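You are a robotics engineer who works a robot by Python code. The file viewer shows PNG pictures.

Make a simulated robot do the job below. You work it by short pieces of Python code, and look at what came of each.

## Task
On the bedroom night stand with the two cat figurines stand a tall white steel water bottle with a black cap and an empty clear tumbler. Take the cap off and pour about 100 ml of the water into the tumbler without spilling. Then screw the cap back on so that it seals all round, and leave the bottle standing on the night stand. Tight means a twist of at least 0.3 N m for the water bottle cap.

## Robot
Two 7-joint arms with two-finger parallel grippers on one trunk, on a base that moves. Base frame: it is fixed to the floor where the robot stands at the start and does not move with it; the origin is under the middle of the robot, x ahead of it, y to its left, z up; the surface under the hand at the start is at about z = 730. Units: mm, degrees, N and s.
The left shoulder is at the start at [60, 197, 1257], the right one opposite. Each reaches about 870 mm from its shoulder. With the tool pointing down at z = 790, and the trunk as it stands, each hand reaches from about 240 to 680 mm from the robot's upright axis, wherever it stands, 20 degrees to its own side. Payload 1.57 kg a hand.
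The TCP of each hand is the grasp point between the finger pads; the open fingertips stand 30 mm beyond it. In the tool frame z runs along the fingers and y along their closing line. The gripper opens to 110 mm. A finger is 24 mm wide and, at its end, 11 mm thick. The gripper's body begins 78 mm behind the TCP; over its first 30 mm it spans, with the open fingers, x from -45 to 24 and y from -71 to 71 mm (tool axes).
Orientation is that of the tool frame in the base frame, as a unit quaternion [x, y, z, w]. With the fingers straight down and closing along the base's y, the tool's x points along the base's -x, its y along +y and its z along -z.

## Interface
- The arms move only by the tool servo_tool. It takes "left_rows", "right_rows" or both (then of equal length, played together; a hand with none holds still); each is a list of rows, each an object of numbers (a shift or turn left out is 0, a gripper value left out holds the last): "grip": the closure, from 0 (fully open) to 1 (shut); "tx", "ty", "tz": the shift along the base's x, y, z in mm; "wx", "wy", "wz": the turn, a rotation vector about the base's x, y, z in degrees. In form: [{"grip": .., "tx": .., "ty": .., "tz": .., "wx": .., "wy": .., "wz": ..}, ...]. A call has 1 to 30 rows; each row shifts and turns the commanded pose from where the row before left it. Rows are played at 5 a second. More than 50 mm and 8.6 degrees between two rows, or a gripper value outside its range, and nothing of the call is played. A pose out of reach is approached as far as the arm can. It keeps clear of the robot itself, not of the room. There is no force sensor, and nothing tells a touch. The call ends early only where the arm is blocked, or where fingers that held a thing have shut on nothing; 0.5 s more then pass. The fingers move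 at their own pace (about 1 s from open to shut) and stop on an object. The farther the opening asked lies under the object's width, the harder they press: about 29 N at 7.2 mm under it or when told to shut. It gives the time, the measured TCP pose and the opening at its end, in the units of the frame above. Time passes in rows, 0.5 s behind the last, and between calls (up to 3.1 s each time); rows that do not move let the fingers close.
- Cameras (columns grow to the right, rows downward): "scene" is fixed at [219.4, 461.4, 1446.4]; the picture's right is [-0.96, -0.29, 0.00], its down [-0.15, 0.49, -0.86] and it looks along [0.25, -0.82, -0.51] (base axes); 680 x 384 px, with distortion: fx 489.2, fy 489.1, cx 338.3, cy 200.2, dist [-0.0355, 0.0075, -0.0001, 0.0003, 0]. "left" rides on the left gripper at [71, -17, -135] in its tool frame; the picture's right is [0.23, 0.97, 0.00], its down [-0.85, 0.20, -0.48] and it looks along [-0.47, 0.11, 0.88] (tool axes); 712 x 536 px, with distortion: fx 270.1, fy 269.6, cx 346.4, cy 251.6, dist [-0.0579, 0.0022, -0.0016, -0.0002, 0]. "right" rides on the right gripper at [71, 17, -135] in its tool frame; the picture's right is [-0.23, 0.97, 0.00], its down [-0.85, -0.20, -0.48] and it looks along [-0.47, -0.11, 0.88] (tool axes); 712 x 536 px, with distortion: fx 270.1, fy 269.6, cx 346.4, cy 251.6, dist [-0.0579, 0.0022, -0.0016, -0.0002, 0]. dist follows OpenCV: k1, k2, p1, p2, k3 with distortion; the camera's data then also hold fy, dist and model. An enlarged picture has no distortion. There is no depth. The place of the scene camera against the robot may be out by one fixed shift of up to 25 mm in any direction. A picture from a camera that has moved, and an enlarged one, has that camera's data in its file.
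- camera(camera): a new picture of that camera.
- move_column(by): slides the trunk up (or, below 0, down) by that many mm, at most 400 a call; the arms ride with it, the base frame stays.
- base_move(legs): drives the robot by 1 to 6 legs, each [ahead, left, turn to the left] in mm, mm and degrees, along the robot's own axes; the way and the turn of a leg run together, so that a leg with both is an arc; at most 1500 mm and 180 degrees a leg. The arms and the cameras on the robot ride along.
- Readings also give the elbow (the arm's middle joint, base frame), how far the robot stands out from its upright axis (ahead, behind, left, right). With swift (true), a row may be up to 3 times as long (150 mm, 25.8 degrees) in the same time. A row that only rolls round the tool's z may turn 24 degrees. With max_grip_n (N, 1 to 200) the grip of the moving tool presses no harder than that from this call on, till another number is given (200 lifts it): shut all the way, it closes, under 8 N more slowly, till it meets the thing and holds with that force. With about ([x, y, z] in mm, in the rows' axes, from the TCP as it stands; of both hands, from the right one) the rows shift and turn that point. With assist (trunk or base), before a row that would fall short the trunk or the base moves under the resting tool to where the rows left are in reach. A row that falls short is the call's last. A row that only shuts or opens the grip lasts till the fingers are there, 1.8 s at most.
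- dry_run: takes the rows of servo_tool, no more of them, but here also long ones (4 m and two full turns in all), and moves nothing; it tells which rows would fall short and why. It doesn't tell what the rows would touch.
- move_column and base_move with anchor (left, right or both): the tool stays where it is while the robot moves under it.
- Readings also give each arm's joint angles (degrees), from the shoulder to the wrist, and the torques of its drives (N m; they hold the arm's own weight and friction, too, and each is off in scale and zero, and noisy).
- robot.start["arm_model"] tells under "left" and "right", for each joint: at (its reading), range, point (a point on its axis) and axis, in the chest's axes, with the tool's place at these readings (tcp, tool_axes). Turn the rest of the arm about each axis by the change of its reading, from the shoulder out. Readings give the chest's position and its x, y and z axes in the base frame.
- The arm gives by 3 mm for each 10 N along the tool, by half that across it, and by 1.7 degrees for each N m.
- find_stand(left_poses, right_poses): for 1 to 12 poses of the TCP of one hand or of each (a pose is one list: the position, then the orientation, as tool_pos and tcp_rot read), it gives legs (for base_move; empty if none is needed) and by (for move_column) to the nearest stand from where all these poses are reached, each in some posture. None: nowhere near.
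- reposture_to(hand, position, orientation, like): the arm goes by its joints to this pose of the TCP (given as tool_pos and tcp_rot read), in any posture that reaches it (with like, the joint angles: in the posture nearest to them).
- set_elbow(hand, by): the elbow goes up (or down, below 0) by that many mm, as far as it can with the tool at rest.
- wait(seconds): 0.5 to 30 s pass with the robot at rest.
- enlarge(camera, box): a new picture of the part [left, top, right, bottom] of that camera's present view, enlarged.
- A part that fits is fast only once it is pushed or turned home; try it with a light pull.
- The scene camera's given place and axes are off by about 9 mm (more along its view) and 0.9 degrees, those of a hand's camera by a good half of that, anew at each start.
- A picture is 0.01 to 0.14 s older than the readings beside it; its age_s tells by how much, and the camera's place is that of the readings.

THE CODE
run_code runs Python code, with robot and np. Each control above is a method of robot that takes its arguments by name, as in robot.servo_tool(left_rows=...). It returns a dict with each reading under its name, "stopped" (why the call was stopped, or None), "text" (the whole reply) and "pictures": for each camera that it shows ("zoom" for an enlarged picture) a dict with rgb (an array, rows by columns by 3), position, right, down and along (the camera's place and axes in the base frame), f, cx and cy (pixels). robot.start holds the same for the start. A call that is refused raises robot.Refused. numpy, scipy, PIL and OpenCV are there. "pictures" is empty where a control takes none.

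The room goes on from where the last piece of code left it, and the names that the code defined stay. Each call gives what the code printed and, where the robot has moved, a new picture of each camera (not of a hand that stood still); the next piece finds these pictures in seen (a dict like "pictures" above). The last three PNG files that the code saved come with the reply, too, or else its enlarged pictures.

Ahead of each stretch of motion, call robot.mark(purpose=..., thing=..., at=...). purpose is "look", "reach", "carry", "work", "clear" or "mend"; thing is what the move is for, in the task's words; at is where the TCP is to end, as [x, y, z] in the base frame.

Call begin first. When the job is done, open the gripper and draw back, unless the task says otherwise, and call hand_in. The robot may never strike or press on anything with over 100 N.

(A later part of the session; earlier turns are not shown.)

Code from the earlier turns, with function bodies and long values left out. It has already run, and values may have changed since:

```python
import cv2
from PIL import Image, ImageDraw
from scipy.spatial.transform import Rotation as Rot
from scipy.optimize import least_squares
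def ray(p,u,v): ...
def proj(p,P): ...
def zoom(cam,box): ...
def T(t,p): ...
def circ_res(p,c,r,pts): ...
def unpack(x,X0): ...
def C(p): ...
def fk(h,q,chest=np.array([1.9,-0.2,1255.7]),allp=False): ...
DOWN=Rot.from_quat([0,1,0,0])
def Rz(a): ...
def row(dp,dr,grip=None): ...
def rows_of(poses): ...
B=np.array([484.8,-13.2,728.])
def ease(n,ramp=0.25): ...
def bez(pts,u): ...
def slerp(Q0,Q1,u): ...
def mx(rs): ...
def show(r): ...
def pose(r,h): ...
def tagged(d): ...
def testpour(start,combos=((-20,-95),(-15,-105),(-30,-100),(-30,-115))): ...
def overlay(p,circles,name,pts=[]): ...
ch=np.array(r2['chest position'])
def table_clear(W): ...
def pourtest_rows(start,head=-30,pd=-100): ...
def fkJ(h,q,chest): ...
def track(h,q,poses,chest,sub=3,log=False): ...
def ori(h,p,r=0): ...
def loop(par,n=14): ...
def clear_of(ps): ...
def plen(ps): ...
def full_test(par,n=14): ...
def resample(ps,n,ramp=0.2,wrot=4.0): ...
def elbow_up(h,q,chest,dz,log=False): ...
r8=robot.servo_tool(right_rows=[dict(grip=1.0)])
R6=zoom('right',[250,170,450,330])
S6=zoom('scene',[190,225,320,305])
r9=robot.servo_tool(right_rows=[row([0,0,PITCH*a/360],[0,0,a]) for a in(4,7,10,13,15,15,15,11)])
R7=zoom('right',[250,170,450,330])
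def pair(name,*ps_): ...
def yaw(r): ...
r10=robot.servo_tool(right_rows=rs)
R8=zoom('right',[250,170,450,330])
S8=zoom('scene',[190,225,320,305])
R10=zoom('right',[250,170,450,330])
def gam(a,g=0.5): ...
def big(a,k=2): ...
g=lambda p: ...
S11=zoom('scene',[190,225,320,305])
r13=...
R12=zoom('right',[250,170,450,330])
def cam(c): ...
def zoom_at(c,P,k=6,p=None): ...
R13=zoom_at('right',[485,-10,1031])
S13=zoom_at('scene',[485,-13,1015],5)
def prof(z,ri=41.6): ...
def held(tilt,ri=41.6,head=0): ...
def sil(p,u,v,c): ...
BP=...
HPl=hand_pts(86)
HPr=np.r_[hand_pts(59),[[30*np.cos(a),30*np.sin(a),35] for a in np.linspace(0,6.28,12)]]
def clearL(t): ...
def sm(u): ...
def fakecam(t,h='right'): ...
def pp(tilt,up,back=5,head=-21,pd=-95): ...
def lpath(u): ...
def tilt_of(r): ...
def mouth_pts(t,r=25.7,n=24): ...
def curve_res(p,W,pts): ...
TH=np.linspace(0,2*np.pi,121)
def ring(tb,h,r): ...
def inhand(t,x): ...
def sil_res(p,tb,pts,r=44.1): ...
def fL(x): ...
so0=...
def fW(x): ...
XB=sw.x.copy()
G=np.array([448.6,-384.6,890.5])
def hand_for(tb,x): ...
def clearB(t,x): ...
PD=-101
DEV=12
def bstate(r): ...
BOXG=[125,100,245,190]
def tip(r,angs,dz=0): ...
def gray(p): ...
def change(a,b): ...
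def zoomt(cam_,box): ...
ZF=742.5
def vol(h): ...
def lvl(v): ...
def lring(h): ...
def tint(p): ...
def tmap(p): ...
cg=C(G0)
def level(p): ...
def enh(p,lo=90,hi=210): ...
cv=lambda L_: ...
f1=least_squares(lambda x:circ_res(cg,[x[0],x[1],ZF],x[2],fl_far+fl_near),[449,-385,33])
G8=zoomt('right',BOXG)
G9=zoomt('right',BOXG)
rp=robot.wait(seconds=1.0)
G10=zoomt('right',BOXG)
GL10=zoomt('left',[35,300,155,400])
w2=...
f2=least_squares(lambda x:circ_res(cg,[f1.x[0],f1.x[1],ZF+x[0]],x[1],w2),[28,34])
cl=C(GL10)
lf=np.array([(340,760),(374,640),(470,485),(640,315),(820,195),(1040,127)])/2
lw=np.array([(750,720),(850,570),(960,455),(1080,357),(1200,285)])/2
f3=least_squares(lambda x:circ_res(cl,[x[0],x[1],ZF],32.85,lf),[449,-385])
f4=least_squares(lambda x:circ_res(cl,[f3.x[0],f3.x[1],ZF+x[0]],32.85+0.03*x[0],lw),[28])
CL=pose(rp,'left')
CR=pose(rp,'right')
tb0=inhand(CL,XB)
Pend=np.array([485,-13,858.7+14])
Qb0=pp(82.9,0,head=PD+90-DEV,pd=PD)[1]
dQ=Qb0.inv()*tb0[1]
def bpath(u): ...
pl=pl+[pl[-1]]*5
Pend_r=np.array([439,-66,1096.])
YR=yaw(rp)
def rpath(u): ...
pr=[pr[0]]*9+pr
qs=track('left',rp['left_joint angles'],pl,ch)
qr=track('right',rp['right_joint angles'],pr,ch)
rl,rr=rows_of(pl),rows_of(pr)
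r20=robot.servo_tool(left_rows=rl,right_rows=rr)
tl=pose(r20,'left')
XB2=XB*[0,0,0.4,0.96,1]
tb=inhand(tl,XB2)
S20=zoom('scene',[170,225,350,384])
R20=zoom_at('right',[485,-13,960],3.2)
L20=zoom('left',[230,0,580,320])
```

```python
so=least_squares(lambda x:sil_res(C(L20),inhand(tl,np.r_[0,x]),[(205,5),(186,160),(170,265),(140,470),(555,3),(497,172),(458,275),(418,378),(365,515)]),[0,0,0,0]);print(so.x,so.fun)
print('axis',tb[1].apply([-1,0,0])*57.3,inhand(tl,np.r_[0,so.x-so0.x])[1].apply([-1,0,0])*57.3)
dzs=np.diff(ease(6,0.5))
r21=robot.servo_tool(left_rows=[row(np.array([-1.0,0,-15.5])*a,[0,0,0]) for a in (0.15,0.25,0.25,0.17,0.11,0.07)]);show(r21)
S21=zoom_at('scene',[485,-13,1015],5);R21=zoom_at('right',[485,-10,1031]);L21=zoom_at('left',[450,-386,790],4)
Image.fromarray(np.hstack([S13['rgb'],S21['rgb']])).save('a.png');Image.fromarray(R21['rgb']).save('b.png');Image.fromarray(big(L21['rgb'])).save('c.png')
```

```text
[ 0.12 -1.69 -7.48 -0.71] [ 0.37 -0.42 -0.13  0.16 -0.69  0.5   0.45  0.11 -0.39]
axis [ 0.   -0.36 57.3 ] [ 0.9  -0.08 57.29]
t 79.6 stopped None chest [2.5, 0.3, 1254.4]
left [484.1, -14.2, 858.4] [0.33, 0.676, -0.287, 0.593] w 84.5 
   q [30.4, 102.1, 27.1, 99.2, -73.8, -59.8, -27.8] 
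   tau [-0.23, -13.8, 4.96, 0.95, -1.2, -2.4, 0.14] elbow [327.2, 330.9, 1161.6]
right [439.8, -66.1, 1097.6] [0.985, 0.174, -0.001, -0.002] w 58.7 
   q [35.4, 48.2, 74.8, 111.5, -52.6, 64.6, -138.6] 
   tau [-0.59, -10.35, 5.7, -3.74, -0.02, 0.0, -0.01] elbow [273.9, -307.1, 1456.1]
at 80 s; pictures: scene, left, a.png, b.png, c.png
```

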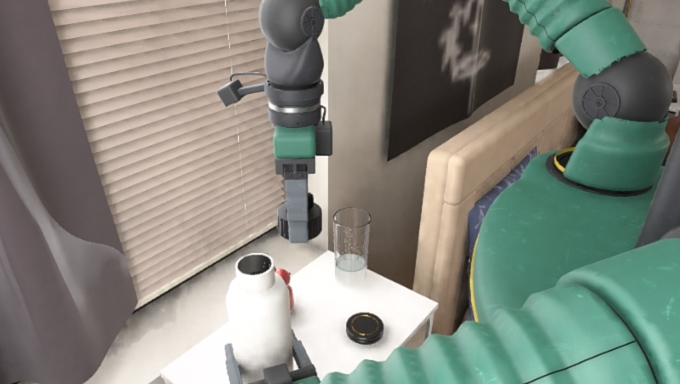

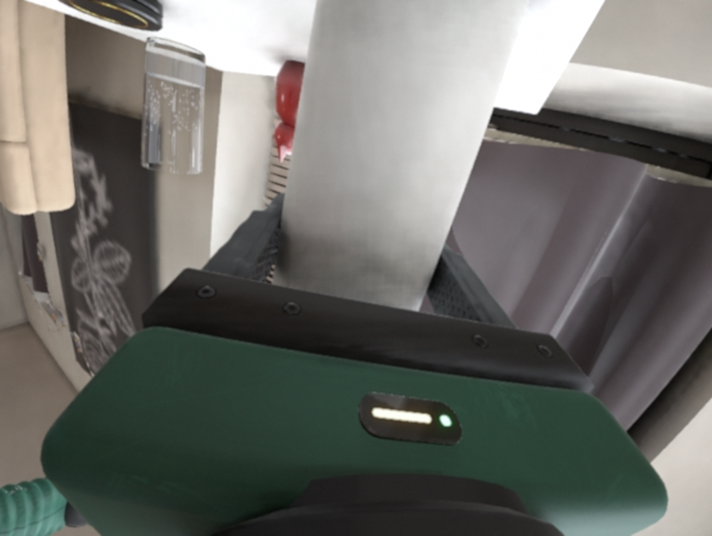

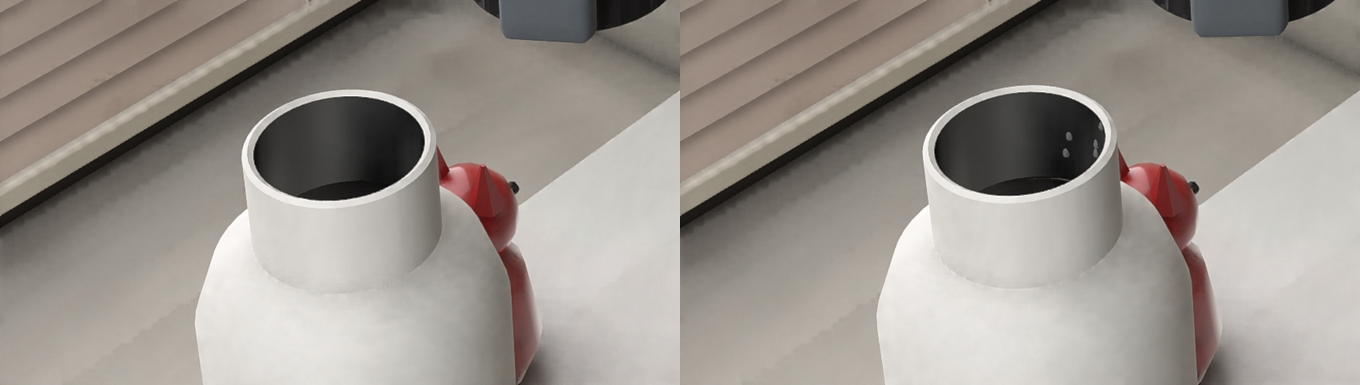

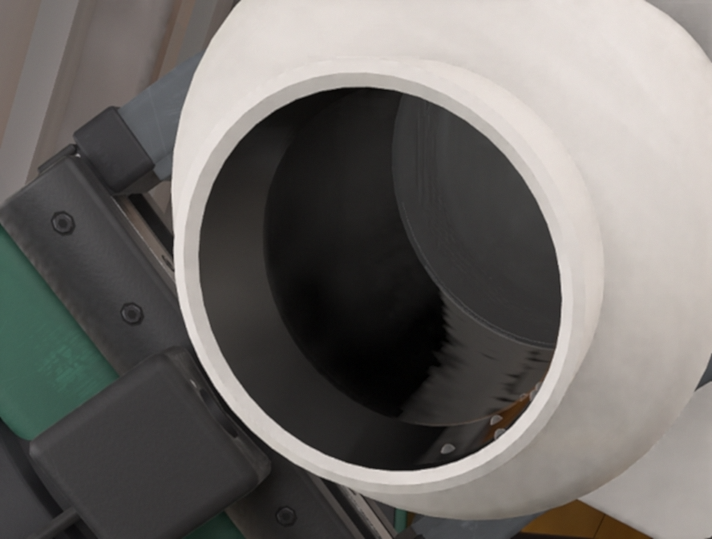

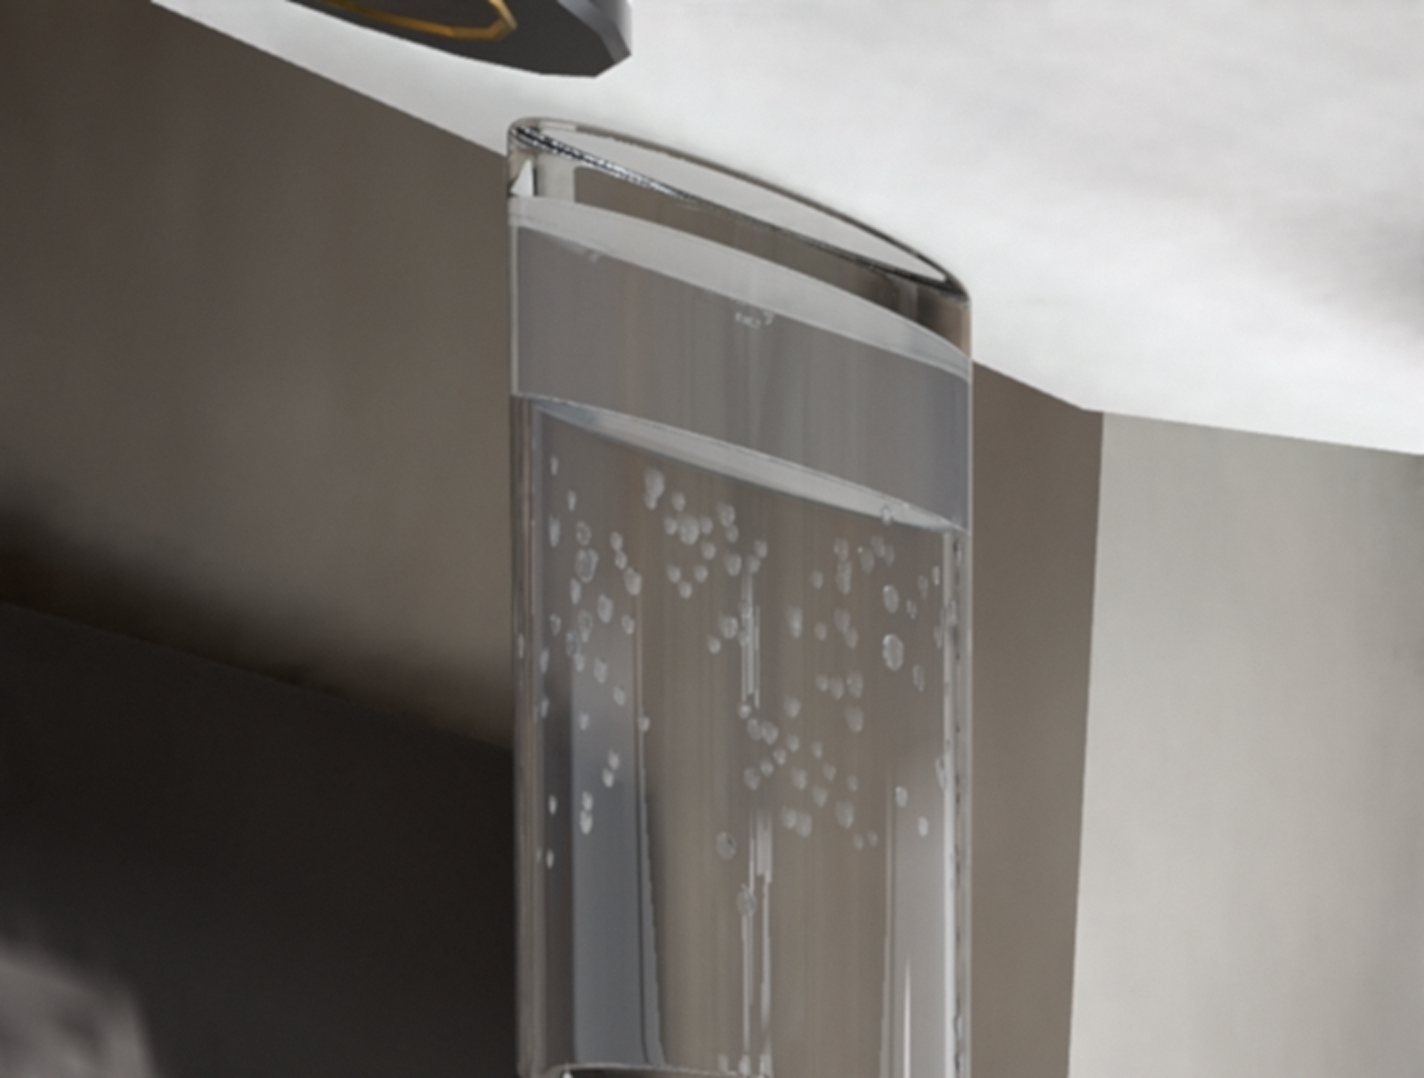

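```python
a,b=[(sil(L21,u1/2,v1/2,G)+sil(L21,u2/2,v2/2,G))/2 for u1,v1,u2,v2 in((508,207,972,370),(511,394,972,535))];print('side view depth',b[2]-a[2],vol(b[2]-a[2]))
r22=robot.servo_tool(left_rows=[row([0,0,-1.1],[0,0,0])]*2);show(r22)
S22=zoom_at('scene',[485,-13,1015],5);R22=zoom_at('right',[485,-10,1031])
def mouth_fit(p,z=1030,thr=140):
    g_=p['rgb'].astype(np.float32).mean(2);m_=(g_<thr).astype(np.uint8);n,lab=cv2.connectedComponents(m_,connectivity=4)
    u,v=proj(C(p),[484,-12,z])[0];cs,_=cv2.findContours((lab==lab[int(v),int(u)]).astype(np.uint8),cv2.RETR_EXTERNAL,cv2.CHAIN_APPROX_NONE);c=max(cs,key=len)[::6,0].astype(float)
    so=least_squares(lambda x:circ_res(C(p),[x[0],x[1],z],x[2],c),[484,-11,23],loss='soft_l1');return so.x,so.fun.std()
for nm,p in(('R before',R13),('R touch',R21),('R now',R22),('S before',S13),('S touch',S21),('S now',S22)): print(nm,*mouth_fit(p))
pair('a.png',S13,S22);pair('b.png',R12,zoom('right',[250,170,450,330]))
```

```text
side view depth 27.930511518127332 97.12479340548767
t 80.3 stopped None chest [3.2, -0.3, 1255.2]
left [483.9, -14.2, 858.3] [0.33, 0.675, -0.288, 0.594] w 84.5 
   q [30.4, 102.2, 27.1, 99.0, -74.0, -59.8, -27.6] 
   tau [-0.17, -11.87, 1.21, 0.85, -0.24, -0.35, 0.44] elbow [324.1, 330.9, 1159.9]
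right [437.7, -65.3, 1098.2] [0.985, 0.174, -0.001, -0.002] w 58.7 
   q [35.4, 48.3, 74.7, 111.4, -52.6, 64.6, -138.6] 
   tau [-0.74, -10.06, 5.45, -4.0, -0.06, 0.02, 0.0] elbow [273.9, -307.1, 1456.1]
R before [484.04 -10.2   22.78] 0.29855196246486565
R touch [483.57 -12.06  22.86] 0.31233032747070155
R now [483.01 -11.11  22.81] 0.342037637009282
S before [484.7  -13.58  22.71] 0.347343993762737
S touch [485.39 -15.45  22.72] 0.34801501827595654
S now [484.48 -14.62  22.72] 0.31951204511121756
at 80 s; pictures: scene, a.png, b.png
```

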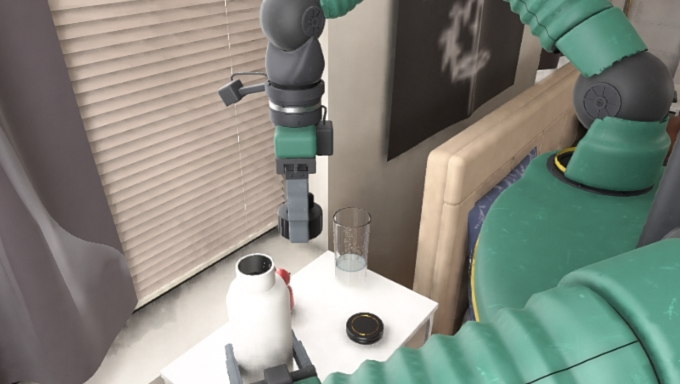

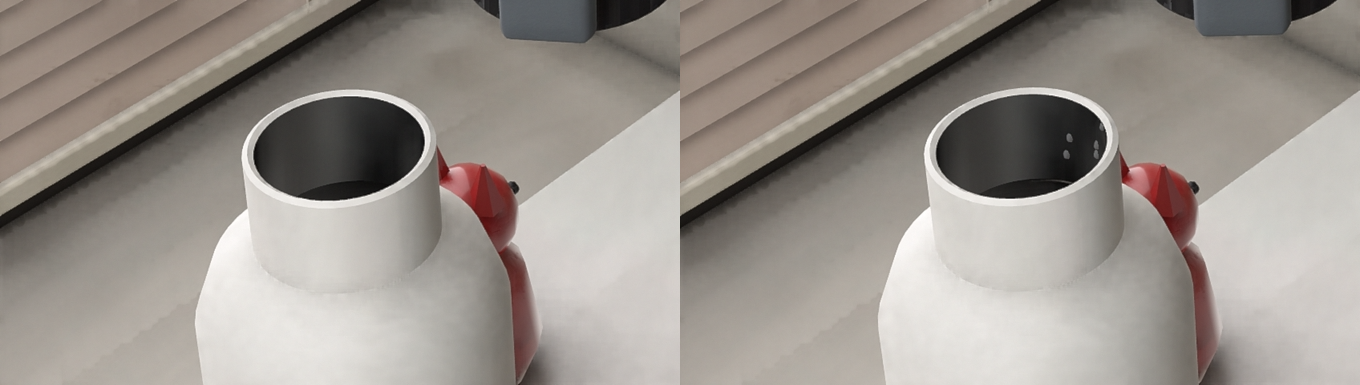

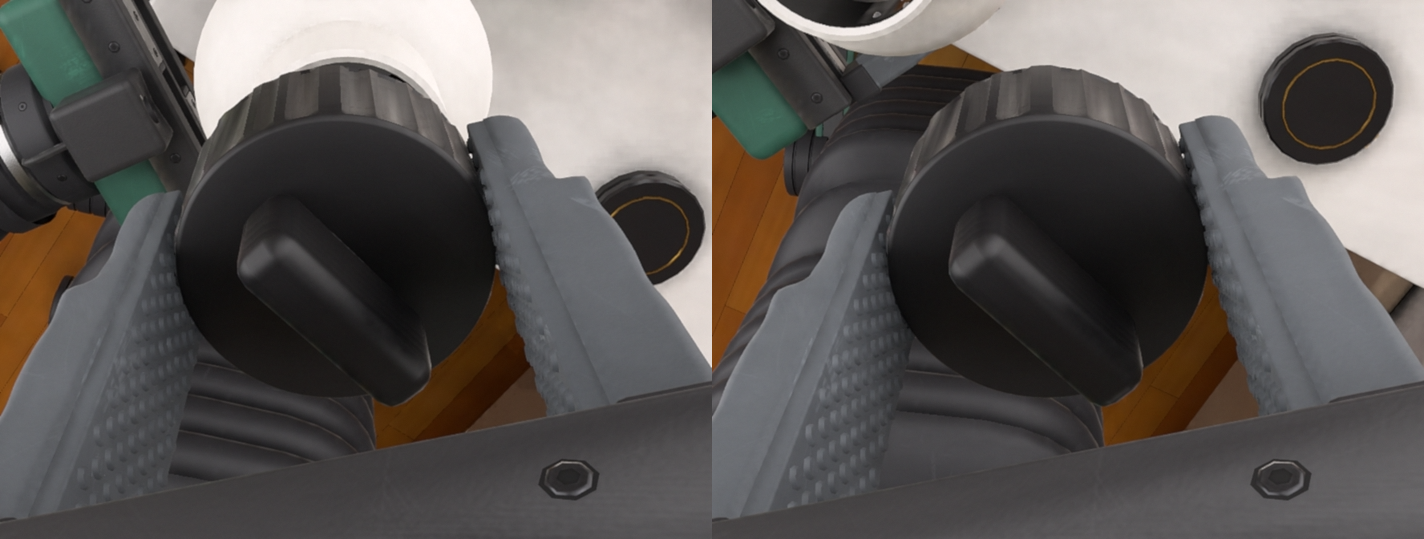

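```python
CR=pose(r22,'right');YS=226;Pt=np.array([484.4,-11.9,1071.])
ps=resample([(bez([CR[0],[Pt[0]-8,Pt[1]-8,1098],Pt],u),slerp(CR[1],Rz(YS)*DOWN,u)) for u in np.linspace(0,1,31)],8,0.35);ps[0]=CR
print(track('right',r22['right_joint angles'],ps+[(Pt-[0,0,30],ps[-1][1])],ch)[-2:].round())
d=robot.dry_run(right_rows=rows_of(ps+[(Pt-[0,0,30],ps[-1][1])]))['text'];print(d);assert 'every row' in d
robot.mark(purpose='carry',thing='water bottle cap',at=[484.4,-11.9,1042.])
r23=robot.servo_tool(right_rows=rows_of(ps));show(r23);print(yaw(r23)+360,pose(r23,'right')[1].apply([0,0,1])*57.3)
S23=zoom('scene',[190,220,320,300]);R23=zoom('right',[270,150,420,300])
Image.fromarray(big(gam(S23['rgb'],0.8))).save('a.png');Image.fromarray(big(R23['rgb'])).save('b.png')
```

```text
[[  22.   60.   71.   97.  -60.   70. -162.]
 [  21.   62.   68.   97.  -63.   67. -161.]]
every row is in reach
t 82.9 stopped None chest [3.2, -0.4, 1253.9]
left [483.7, -14.1, 858.3] [0.331, 0.675, -0.288, 0.593] w 84.5 
   q [30.4, 102.0, 27.1, 99.2, -74.0, -59.8, -27.6] 
   tau [0.55, -11.46, 1.16, 0.97, 0.09, -0.42, 0.29] elbow [321.7, 335.3, 1162.4]
right [486.6, -10.9, 1069.4] [0.921, 0.39, 0.0, -0.002] w 58.7 
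   q [21.7, 59.9, 71.1, 96.5, -60.2, 70.1, -161.5] 
   tau [0.02, -13.84, 6.91, -2.91, 0.04, 0.09, -0.03] elbow [326.2, -267.8, 1402.9]
225.90056149237049 [ -0.09   0.21 -57.3 ]
at 83 s; pictures: scene, right, a.png, b.png
```

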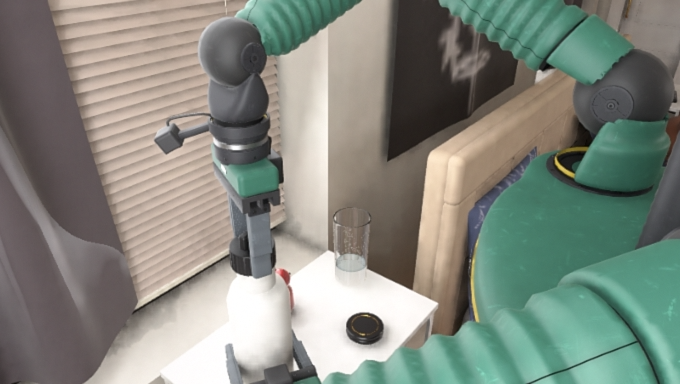

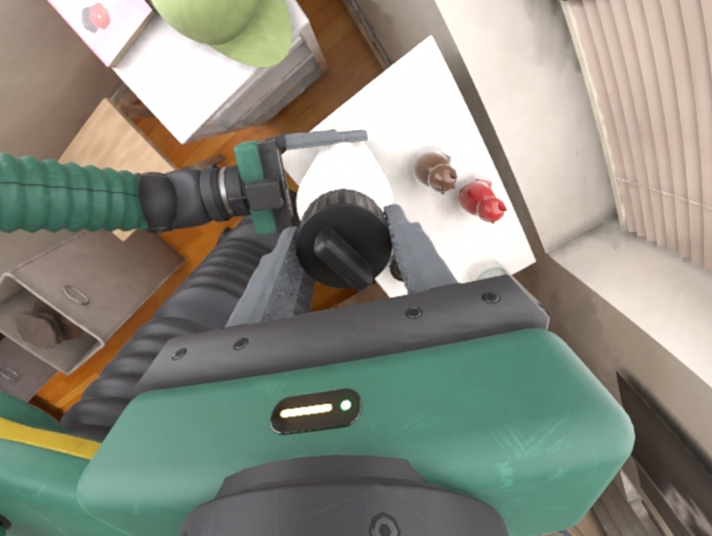

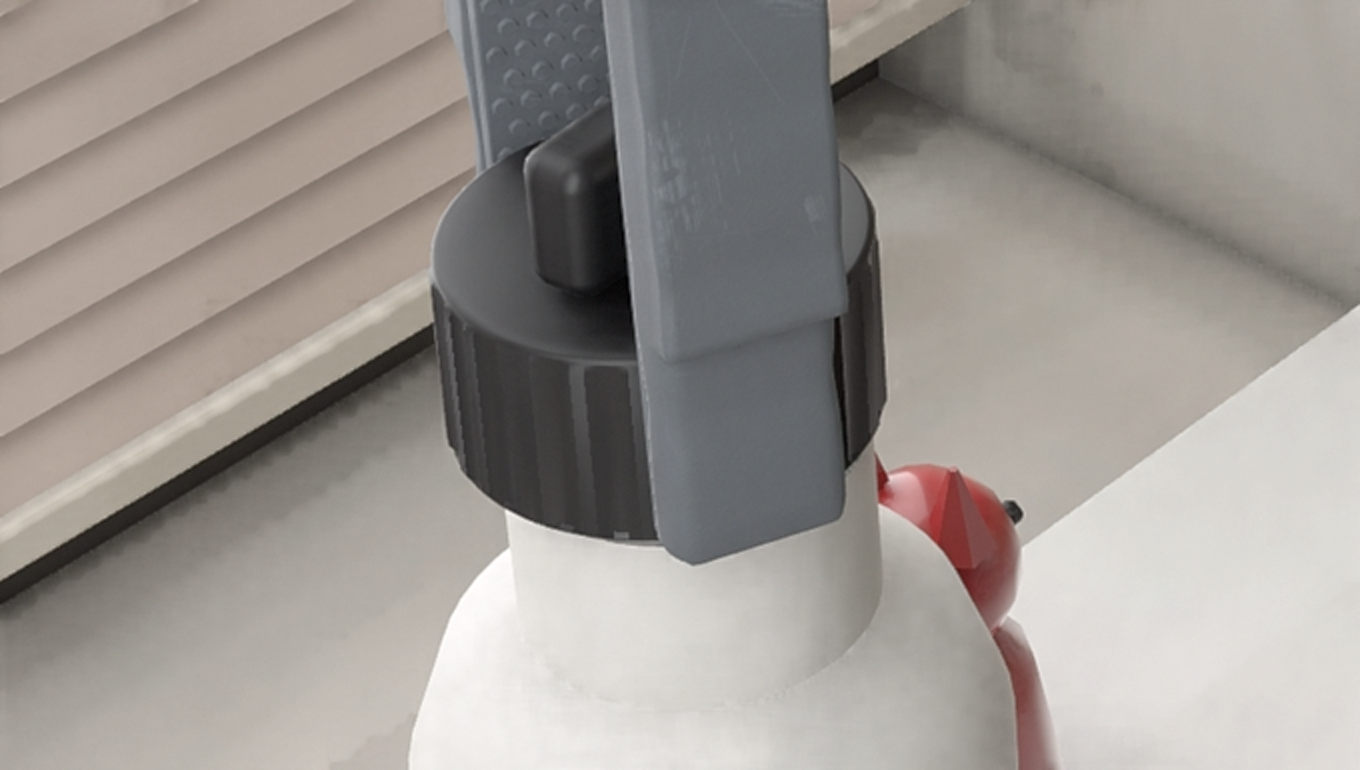

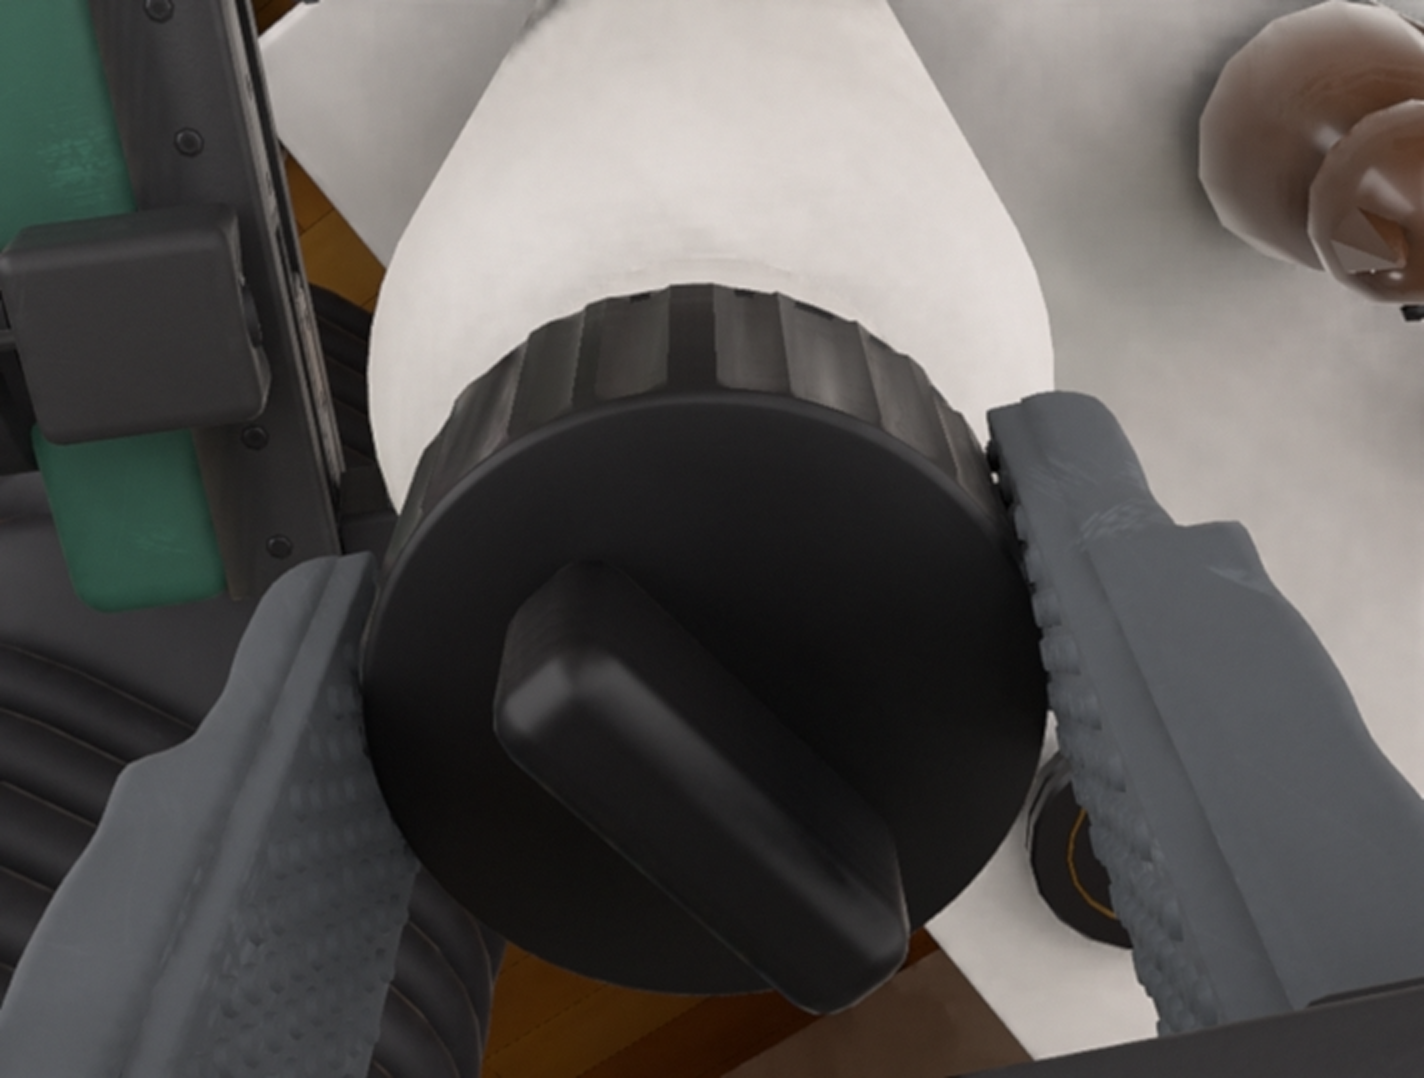

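```python
def lateral(p,pairs):
    # horizontal line of sight through the middle of pairs of outline points: n.x = d
    out=[]
    for a,b in pairs:
        o,d1=ray(C(p),*a);_,d2=ray(C(p),*b);m=d1[:2]/np.linalg.norm(d1[:2])+d2[:2]/np.linalg.norm(d2[:2]);m/=np.linalg.norm(m);n=np.array([-m[1],m[0]]);out.append((n,n@(o[:2]-B[:2])))
    return np.mean([n for n,_ in out],0),np.array([d for _,d in out])
h2=lambda L_:[(np.array(a)/2,np.array(b)/2) for a,b in L_]
n1,dc=lateral(S23,h2([((431,280),(880,245)),((448,440),(887,400))]));_,dn=lateral(S23,h2([((508,520),(876,450)),((514,590),(882,570)),((409,755),(1016,720))]));print(n1,dc,dn)
tr=pose(r23,'right');zc=tr[0][2]-5.5
cpts=np.array([(363,690),(1047,670),(700,392),(700,996),(460,892),(950,895)])/2
sc=least_squares(lambda x:circ_res(C(R23),[x[0],x[1],zc],x[2],cpts),[486,-11,30]);print('cap top in right view',sc.x,sc.fun)
bp=np.array([(470,120),(420,205),(920,55),(1000,200)])/2
def fb(x):
    r=[]
    for u,v in bp:
        o,d=ray(C(R23),u,v);n=np.array([-d[1],d[0]]);n/=np.linalg.norm(n);r.append(abs(n@(x-o[:2]))-44.2)
    return r
sb=least_squares(fb,[484,-11]);print('body in right view',sb.x,sb.fun)
sn=least_squares(lambda x:circ_res(C(R23),[x[0],x[1],978.5],x[2],np.array([(368,370),(1054,365),(390,495),(385,275),(1036,275)])/2),[484,-11,44]);print('shoulder',sn.x,sn.fun)
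ss=least_squares(lambda x:np.r_[circ_res(C(S23),[x[0],x[1],zc+0.9],30,np.array([(431,270),(878,235),(600,365),(490,338)])/2),circ_res(C(S23),[x[0],x[1],zc+0.9-28.9],30.2,np.array([(640,542),(510,508)])/2)],[486,-13]);print('cap in scene',ss.x,ss.fun)
```

```text
[0.87 0.48] [0.03 0.45] [-1.94 -1.63 -2.  ]
cap top in right view [483.64 -10.27  29.48] [ 1.67  1.51 -1.09  1.97 -2.23 -1.97]
body in right view [481.82 -11.96] [-0.01  0.01  0.19 -0.19]
shoulder [483.12 -10.93  43.28] [-0.    0.17 -0.07  0.07 -0.17]
cap in scene [484.45 -12.86] [ 1.34  1.01 -0.64  0.43  0.53 -1.  ]
at 83 s; pictures: none, as the robot has not moved
```

```python
r24=robot.servo_tool(right_rows=[row(d,[0,0,0]) for d in([-1.2,-1.0,-0.7],[-0.5,-0.4,-1.3],[0,0,-2.5],[0,0,-3],[0,0,-2.5])]);show(r24)
S24=zoom('scene',[190,225,320,305]);R24=zoom('right',[250,170,450,330]);rp=r24
if r24['right_tool_pos'][2]<1061.3 and r24['right_joint torques'][1]<-11.5 and abs(r24['right_gripper_width']-58.7)<0.6:
    dz=1042.0-r24['right_tool_pos'][2]
    r25=robot.servo_tool(right_rows=[row([0,0,dz*a],[0,0,0]) for a in(0.15,0.23,0.23,0.18,0.13,0.08)]);show(r25);rp=r25
S25=zoom('scene',[190,225,320,305]);R25=zoom('right',[250,170,450,330])
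pair('a.png',S24,S25);pair('b.png',R24,R25)
```

```text
t 84.1 stopped None chest [1.2, -0.9, 1254.0]
left [483.7, -14.1, 858.3] [0.331, 0.675, -0.288, 0.593] w 84.5 
   q [30.3, 102.1, 27.1, 98.9, -74.0, -59.7, -27.4] 
   tau [-0.48, -10.68, 1.08, 1.32, -0.6, -0.58, 0.41] elbow [324.1, 331.6, 1161.3]
right [484.7, -12.2, 1064.2] [0.921, 0.39, -0.002, 0.001] w 58.7 
   q [21.2, 60.2, 70.4, 96.7, -60.6, 69.9, -161.1] 
   tau [-0.9, -9.94, 3.85, -2.02, -0.27, -0.63, 0.02] elbow [331.2, -267.2, 1403.2]
at 84 s; pictures: scene, right, a.png, b.png
```

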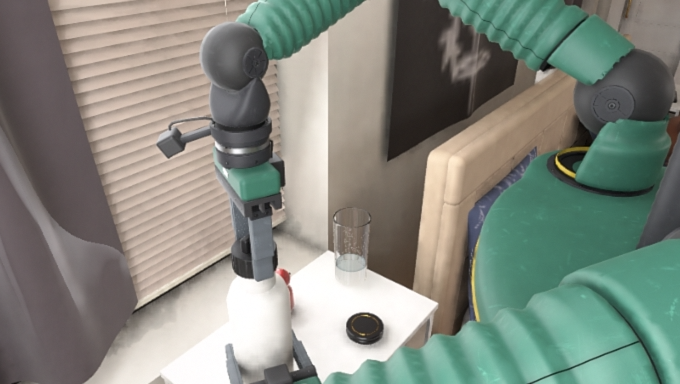

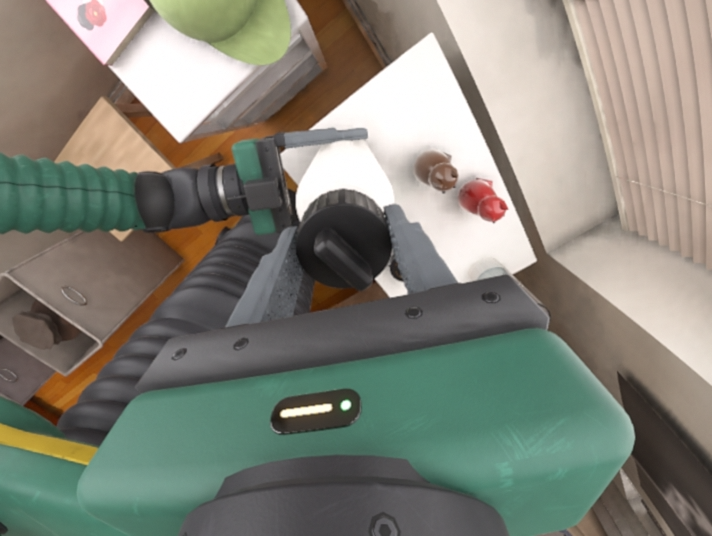

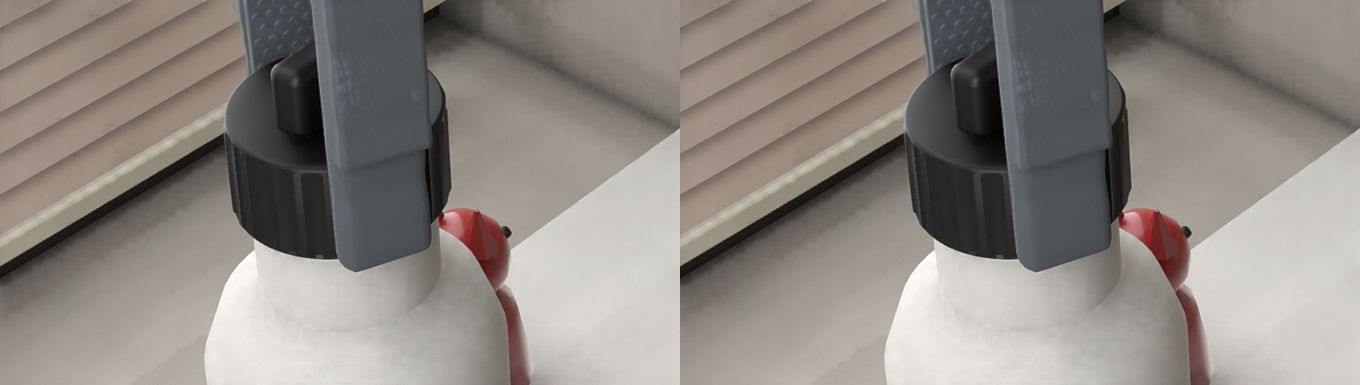

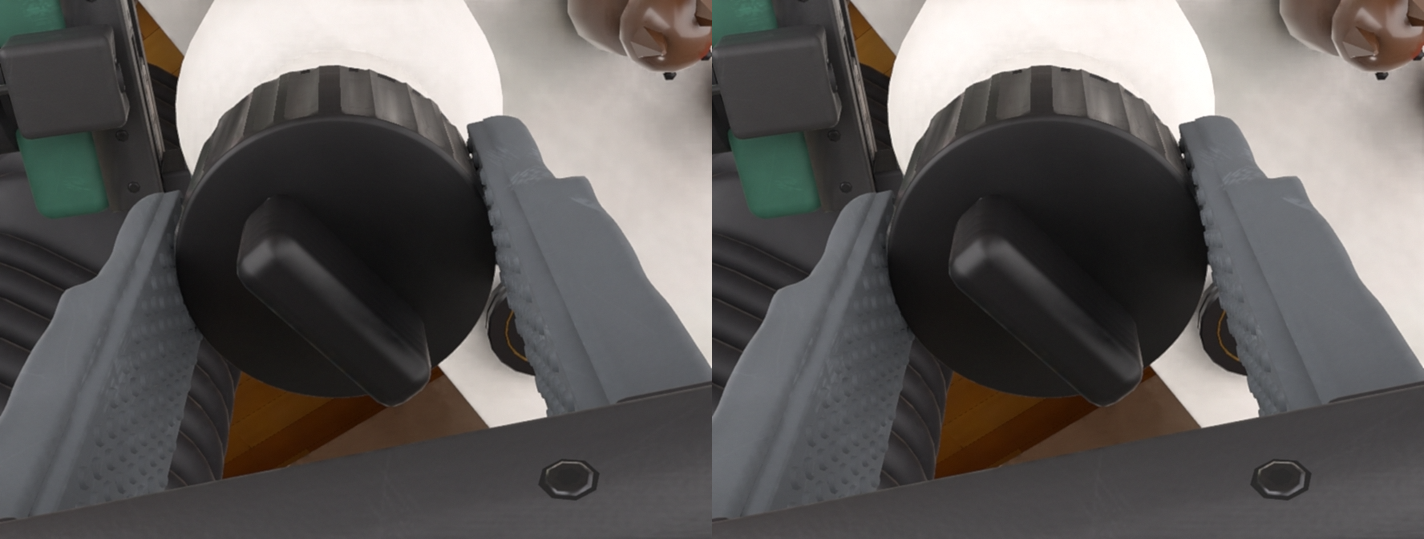

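```python
def edge_row(g_,v,u0,w=9):
    a=g_[v-1:v+2,int(u0)-w:int(u0)+w+1].mean(0);d=np.abs(np.diff(a));i=int(np.argmax(d));j=slice(max(i-2,0),i+3)
    return int(u0)-w+0.5+(np.arange(len(d))[j]*d[j]).sum()/d[j].sum(),d[i]
def body_in_tool(p,r,cen):
    q=C(p);g_=p['rgb'].astype(np.float32).mean(2);t=pose(r,'right')
    def gap(u,v,c,rad):
        o,d=ray(q,u,v);z=np.linspace(860,978.5,60);P=o+d*((z-o[2])/d[2])[:,None];return np.linalg.norm(P[:,:2]-c,axis=1).min()-rad
    pts=[]
    for side_,vs in((0,range(30,150,6)),(1,range(30,110,4))):
        for v in vs:
            us_=np.arange(140,300,2) if side_==0 else np.arange(420,540,2)
            u0=us_[np.argmin([abs(gap(u,v,cen,43.6)) for u in us_])];u,st=edge_row(g_,v,u0,12)
            if st>5: pts.append((u,v))
    so=least_squares(lambda x:[gap(u,v,x,43.6) for u,v in pts],cen,loss='soft_l1',f_scale=0.1)
    return t[1].inv().apply(np.r_[so.x,t[0][2]-34]-t[0]),so.x,np.median(np.abs(so.fun)),len(pts)
for nm,p,r in(('R6 tight',R6,r8),('R7',R7,r9),('R8',R8,r10),('R10 free',R10,dict(right_tool_pos=[485.6,-12.1,1046.7],right_tcp_rot=[0.97,0.244,0,0.002])),('R12',R12,r13),('R25',R25,r24)):
    print(nm,*body_in_tool(p,r,np.array([483.5,-10.5])))
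def cap_in_scene(p,zc):
    q=C(p);g_=p['rgb'].astype(np.float32).mean(2);out={}
    for nm,z0,z1,rad in(('cap',zc-22,zc-6,30.4),('neck',1004,1014,25.7),('body',962,975,44.0)):
        ds=[]
        for z in np.linspace(z0,z1,6):
            U=proj(q,np.c_[484.7+rad*np.cos(TH),-13.8+rad*np.sin(TH),np.full(121,z)]);a,b=U[np.argmin(U[:,0])],U[np.argmax(U[:,0])]
            if max(a[1],b[1])>381: continue
            ua,sa=edge_row(g_,int(a[1]),a[0],7);ub,sb_=edge_row(g_,int(b[1]),b[0],7);ds.append(lateral(p,[((ua,int(a[1])),(ub,int(b[1])))])[1][0])
        out[nm]=np.round(ds,2).tolist()
    return out
for nm,p,z in(('S6',S6,1038),('S8',S8,1043),('S11',S11,1056.7),('S25',S25,1064.2)): print(nm,cap_in_scene(p,z-4.6))
S26=zoom('scene',[198,226,312,290]);Image.fromarray(big(gam(S26['rgb'],0.8))).save('a.png')
Image.fromarray(np.hstack([big(gam(p['rgb'],.7)[40:370,190:490],3) for p in(S11,S25)])).save('b.png')
```

```text
R6 tight [-0.24 -2.58 34.  ] [483.12  -8.81] 0.07127771946175798 40
R7 [ 2.02 -1.36 34.01] [482.93  -9.55] 0.04318656567656731 30
R8 [ 0.11 -2.09 33.99] [484.29  -9.33] 0.13918761677316382 40
R10 free [-1.29 -4.31 33.98] [482.46  -9.04] 0.13154035106781237 40
R12 [-1. -0. 34.] [484.37  -9.27] 0.1951382814779734 40
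R25 [-0.35 -1.61 34.  ] [483.2  -11.44] 0.14892625561082085 40
S6 {'cap': [-0.19, -0.23, -0.21, -0.25, -0.2, -0.3], 'neck': [-1.77, -1.81, -1.0, -1.75, -1.67, -1.64], 'body': [-0.22, -0.2, -0.29, -0.36]}
S8 {'cap': [0.01, 0.03, 0.05, -0.0, 0.06, -0.34], 'neck': [-1.0, -0.44, -0.38, -1.06, -0.39, -0.45], 'body': [-0.26, -0.32, -0.31, -0.37]}
S11 {'cap': [-0.81, -0.83, -0.89, -0.92, -0.95, -0.96], 'neck': [-0.55, 0.03, 0.07, -0.28, 0.47, 0.38], 'body': [-0.59, -0.57, -0.61, -0.64]}
S25 {'cap': [-1.44, -1.49, -1.57, -1.54, -1.49, -1.57], 'neck': [-1.6, -1.61, -1.59, -0.39, -1.31, -1.6], 'body': [-1.66, -1.61, -1.63, -1.71]}
at 84 s; pictures: a.png, b.png
```

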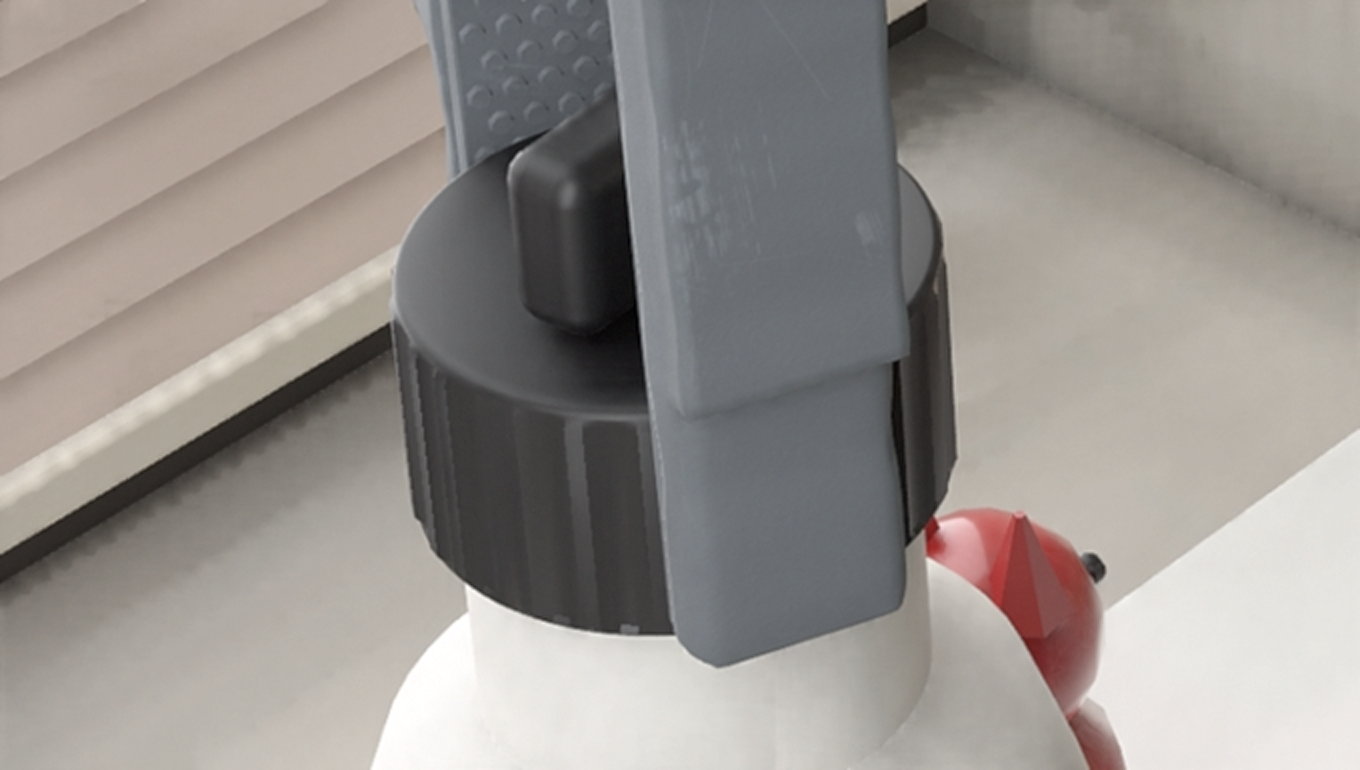

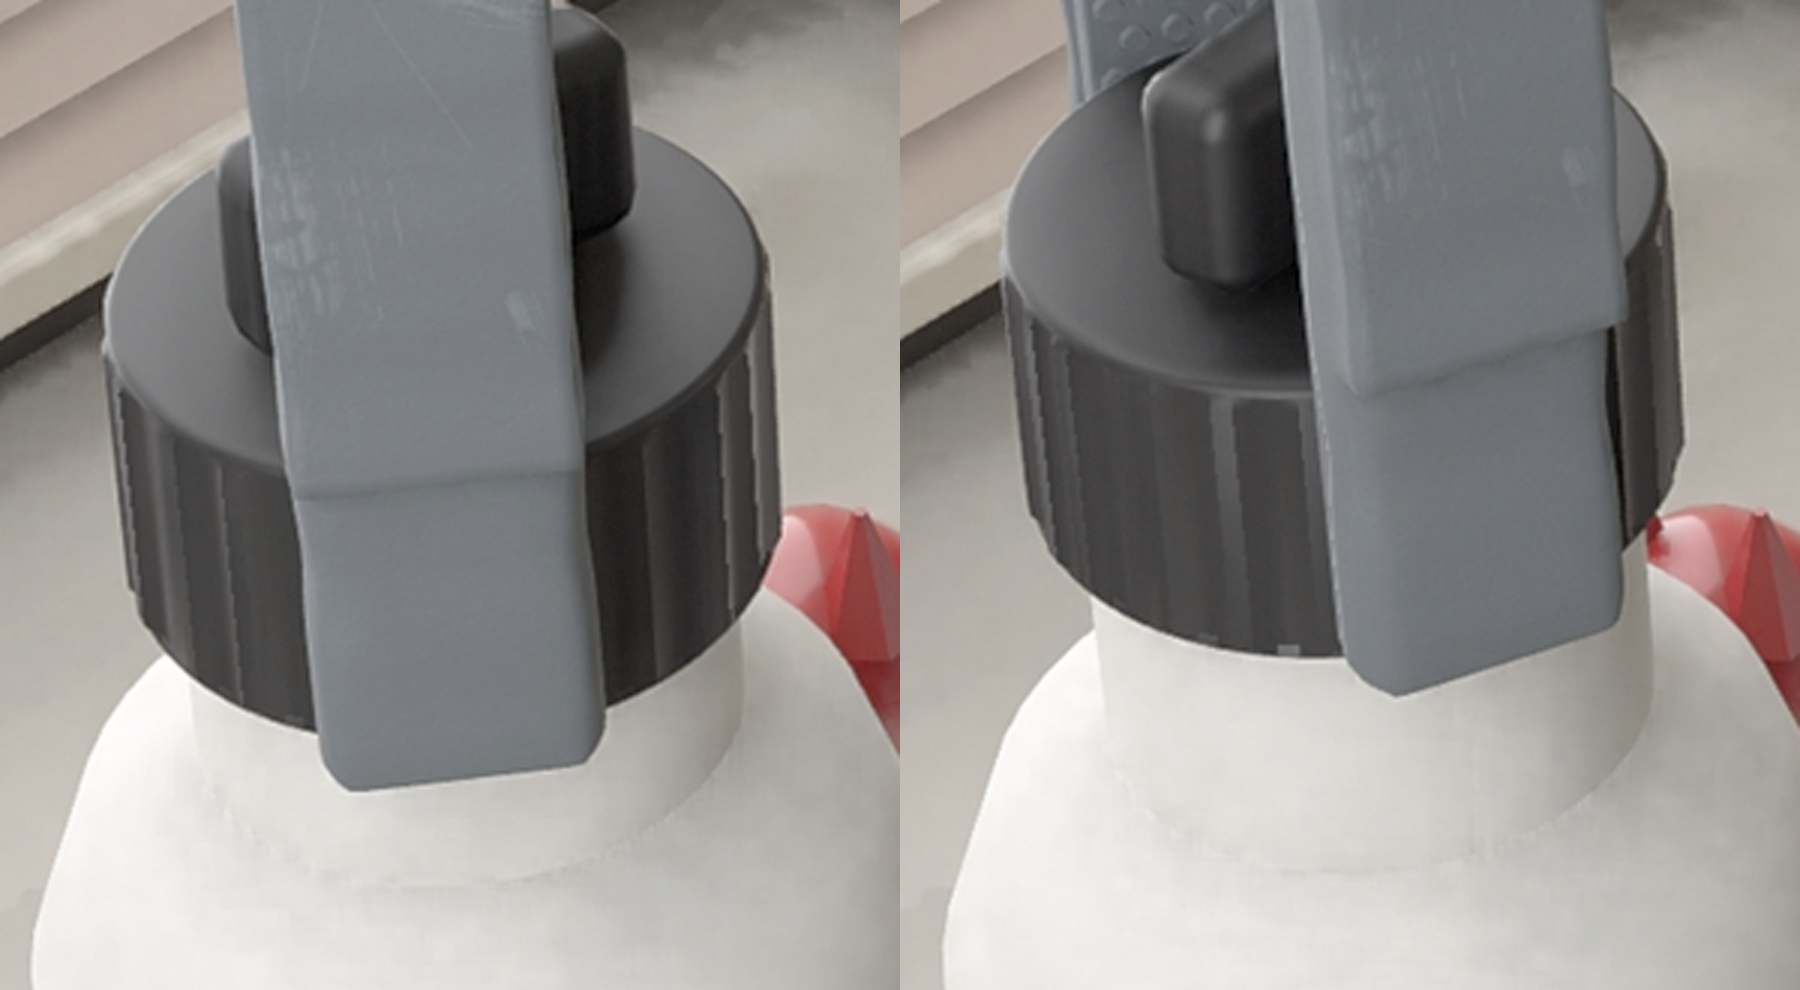

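```python
robot.mark(purpose='mend',thing='water bottle cap',at=[485.2,-13.1,1058.])
r26=robot.servo_tool(right_rows=[row([0.15,-0.3,2.2],[0,0,1]),row([0.3,-0.6,1.3],[0,0,1.5]),row([0,0,-1],[0,0,1.5]),row([0,0,-1.5],[0,0,1]),row([0,0,-1.0],[0,0,0])]);show(r26)
S27=zoom('scene',[190,225,320,305]);R27=zoom('right',[250,170,450,330])
print(body_in_tool(R27,r26,np.array([483.5,-11.5])),cap_in_scene(S27,r26['right_tool_pos'][2]-4.6))
pair('a.png',S25,S27);pair('b.png',R25,R27)
```

```text
t 85.3 stopped None chest [3.1, 0.3, 1254.6]
left [483.7, -14.1, 858.3] [0.331, 0.675, -0.288, 0.593] w 84.5 
   q [30.4, 102.0, 27.1, 99.2, -73.9, -59.8, -27.6] 
   tau [0.59, -11.72, 1.01, 0.92, -0.1, -0.32, 0.53] elbow [321.5, 336.4, 1160.9]
right [485.0, -13.9, 1060.6] [0.902, 0.432, 0.0, 0.0] w 58.7 
   q [21.7, 60.8, 70.7, 97.3, -61.5, 69.6, -165.9] 
   tau [-0.6, -13.15, 6.59, -3.17, -0.06, 0.06, -0.02] elbow [328.7, -270.2, 1398.6]
(array([ 1.18, -3.53, 34.  ]), array([482.99, -10.77]), np.float64(0.1821629100019848), 40) {'cap': [-1.92, -1.88, -1.91, -1.96, -2.05, -1.98], 'neck': [-1.63, -1.73, -1.64, -0.35, -1.2, -1.44], 'body': [-1.67, -1.67, -1.66, -1.72]}
at 85 s; pictures: scene, right, a.png, b.png
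```

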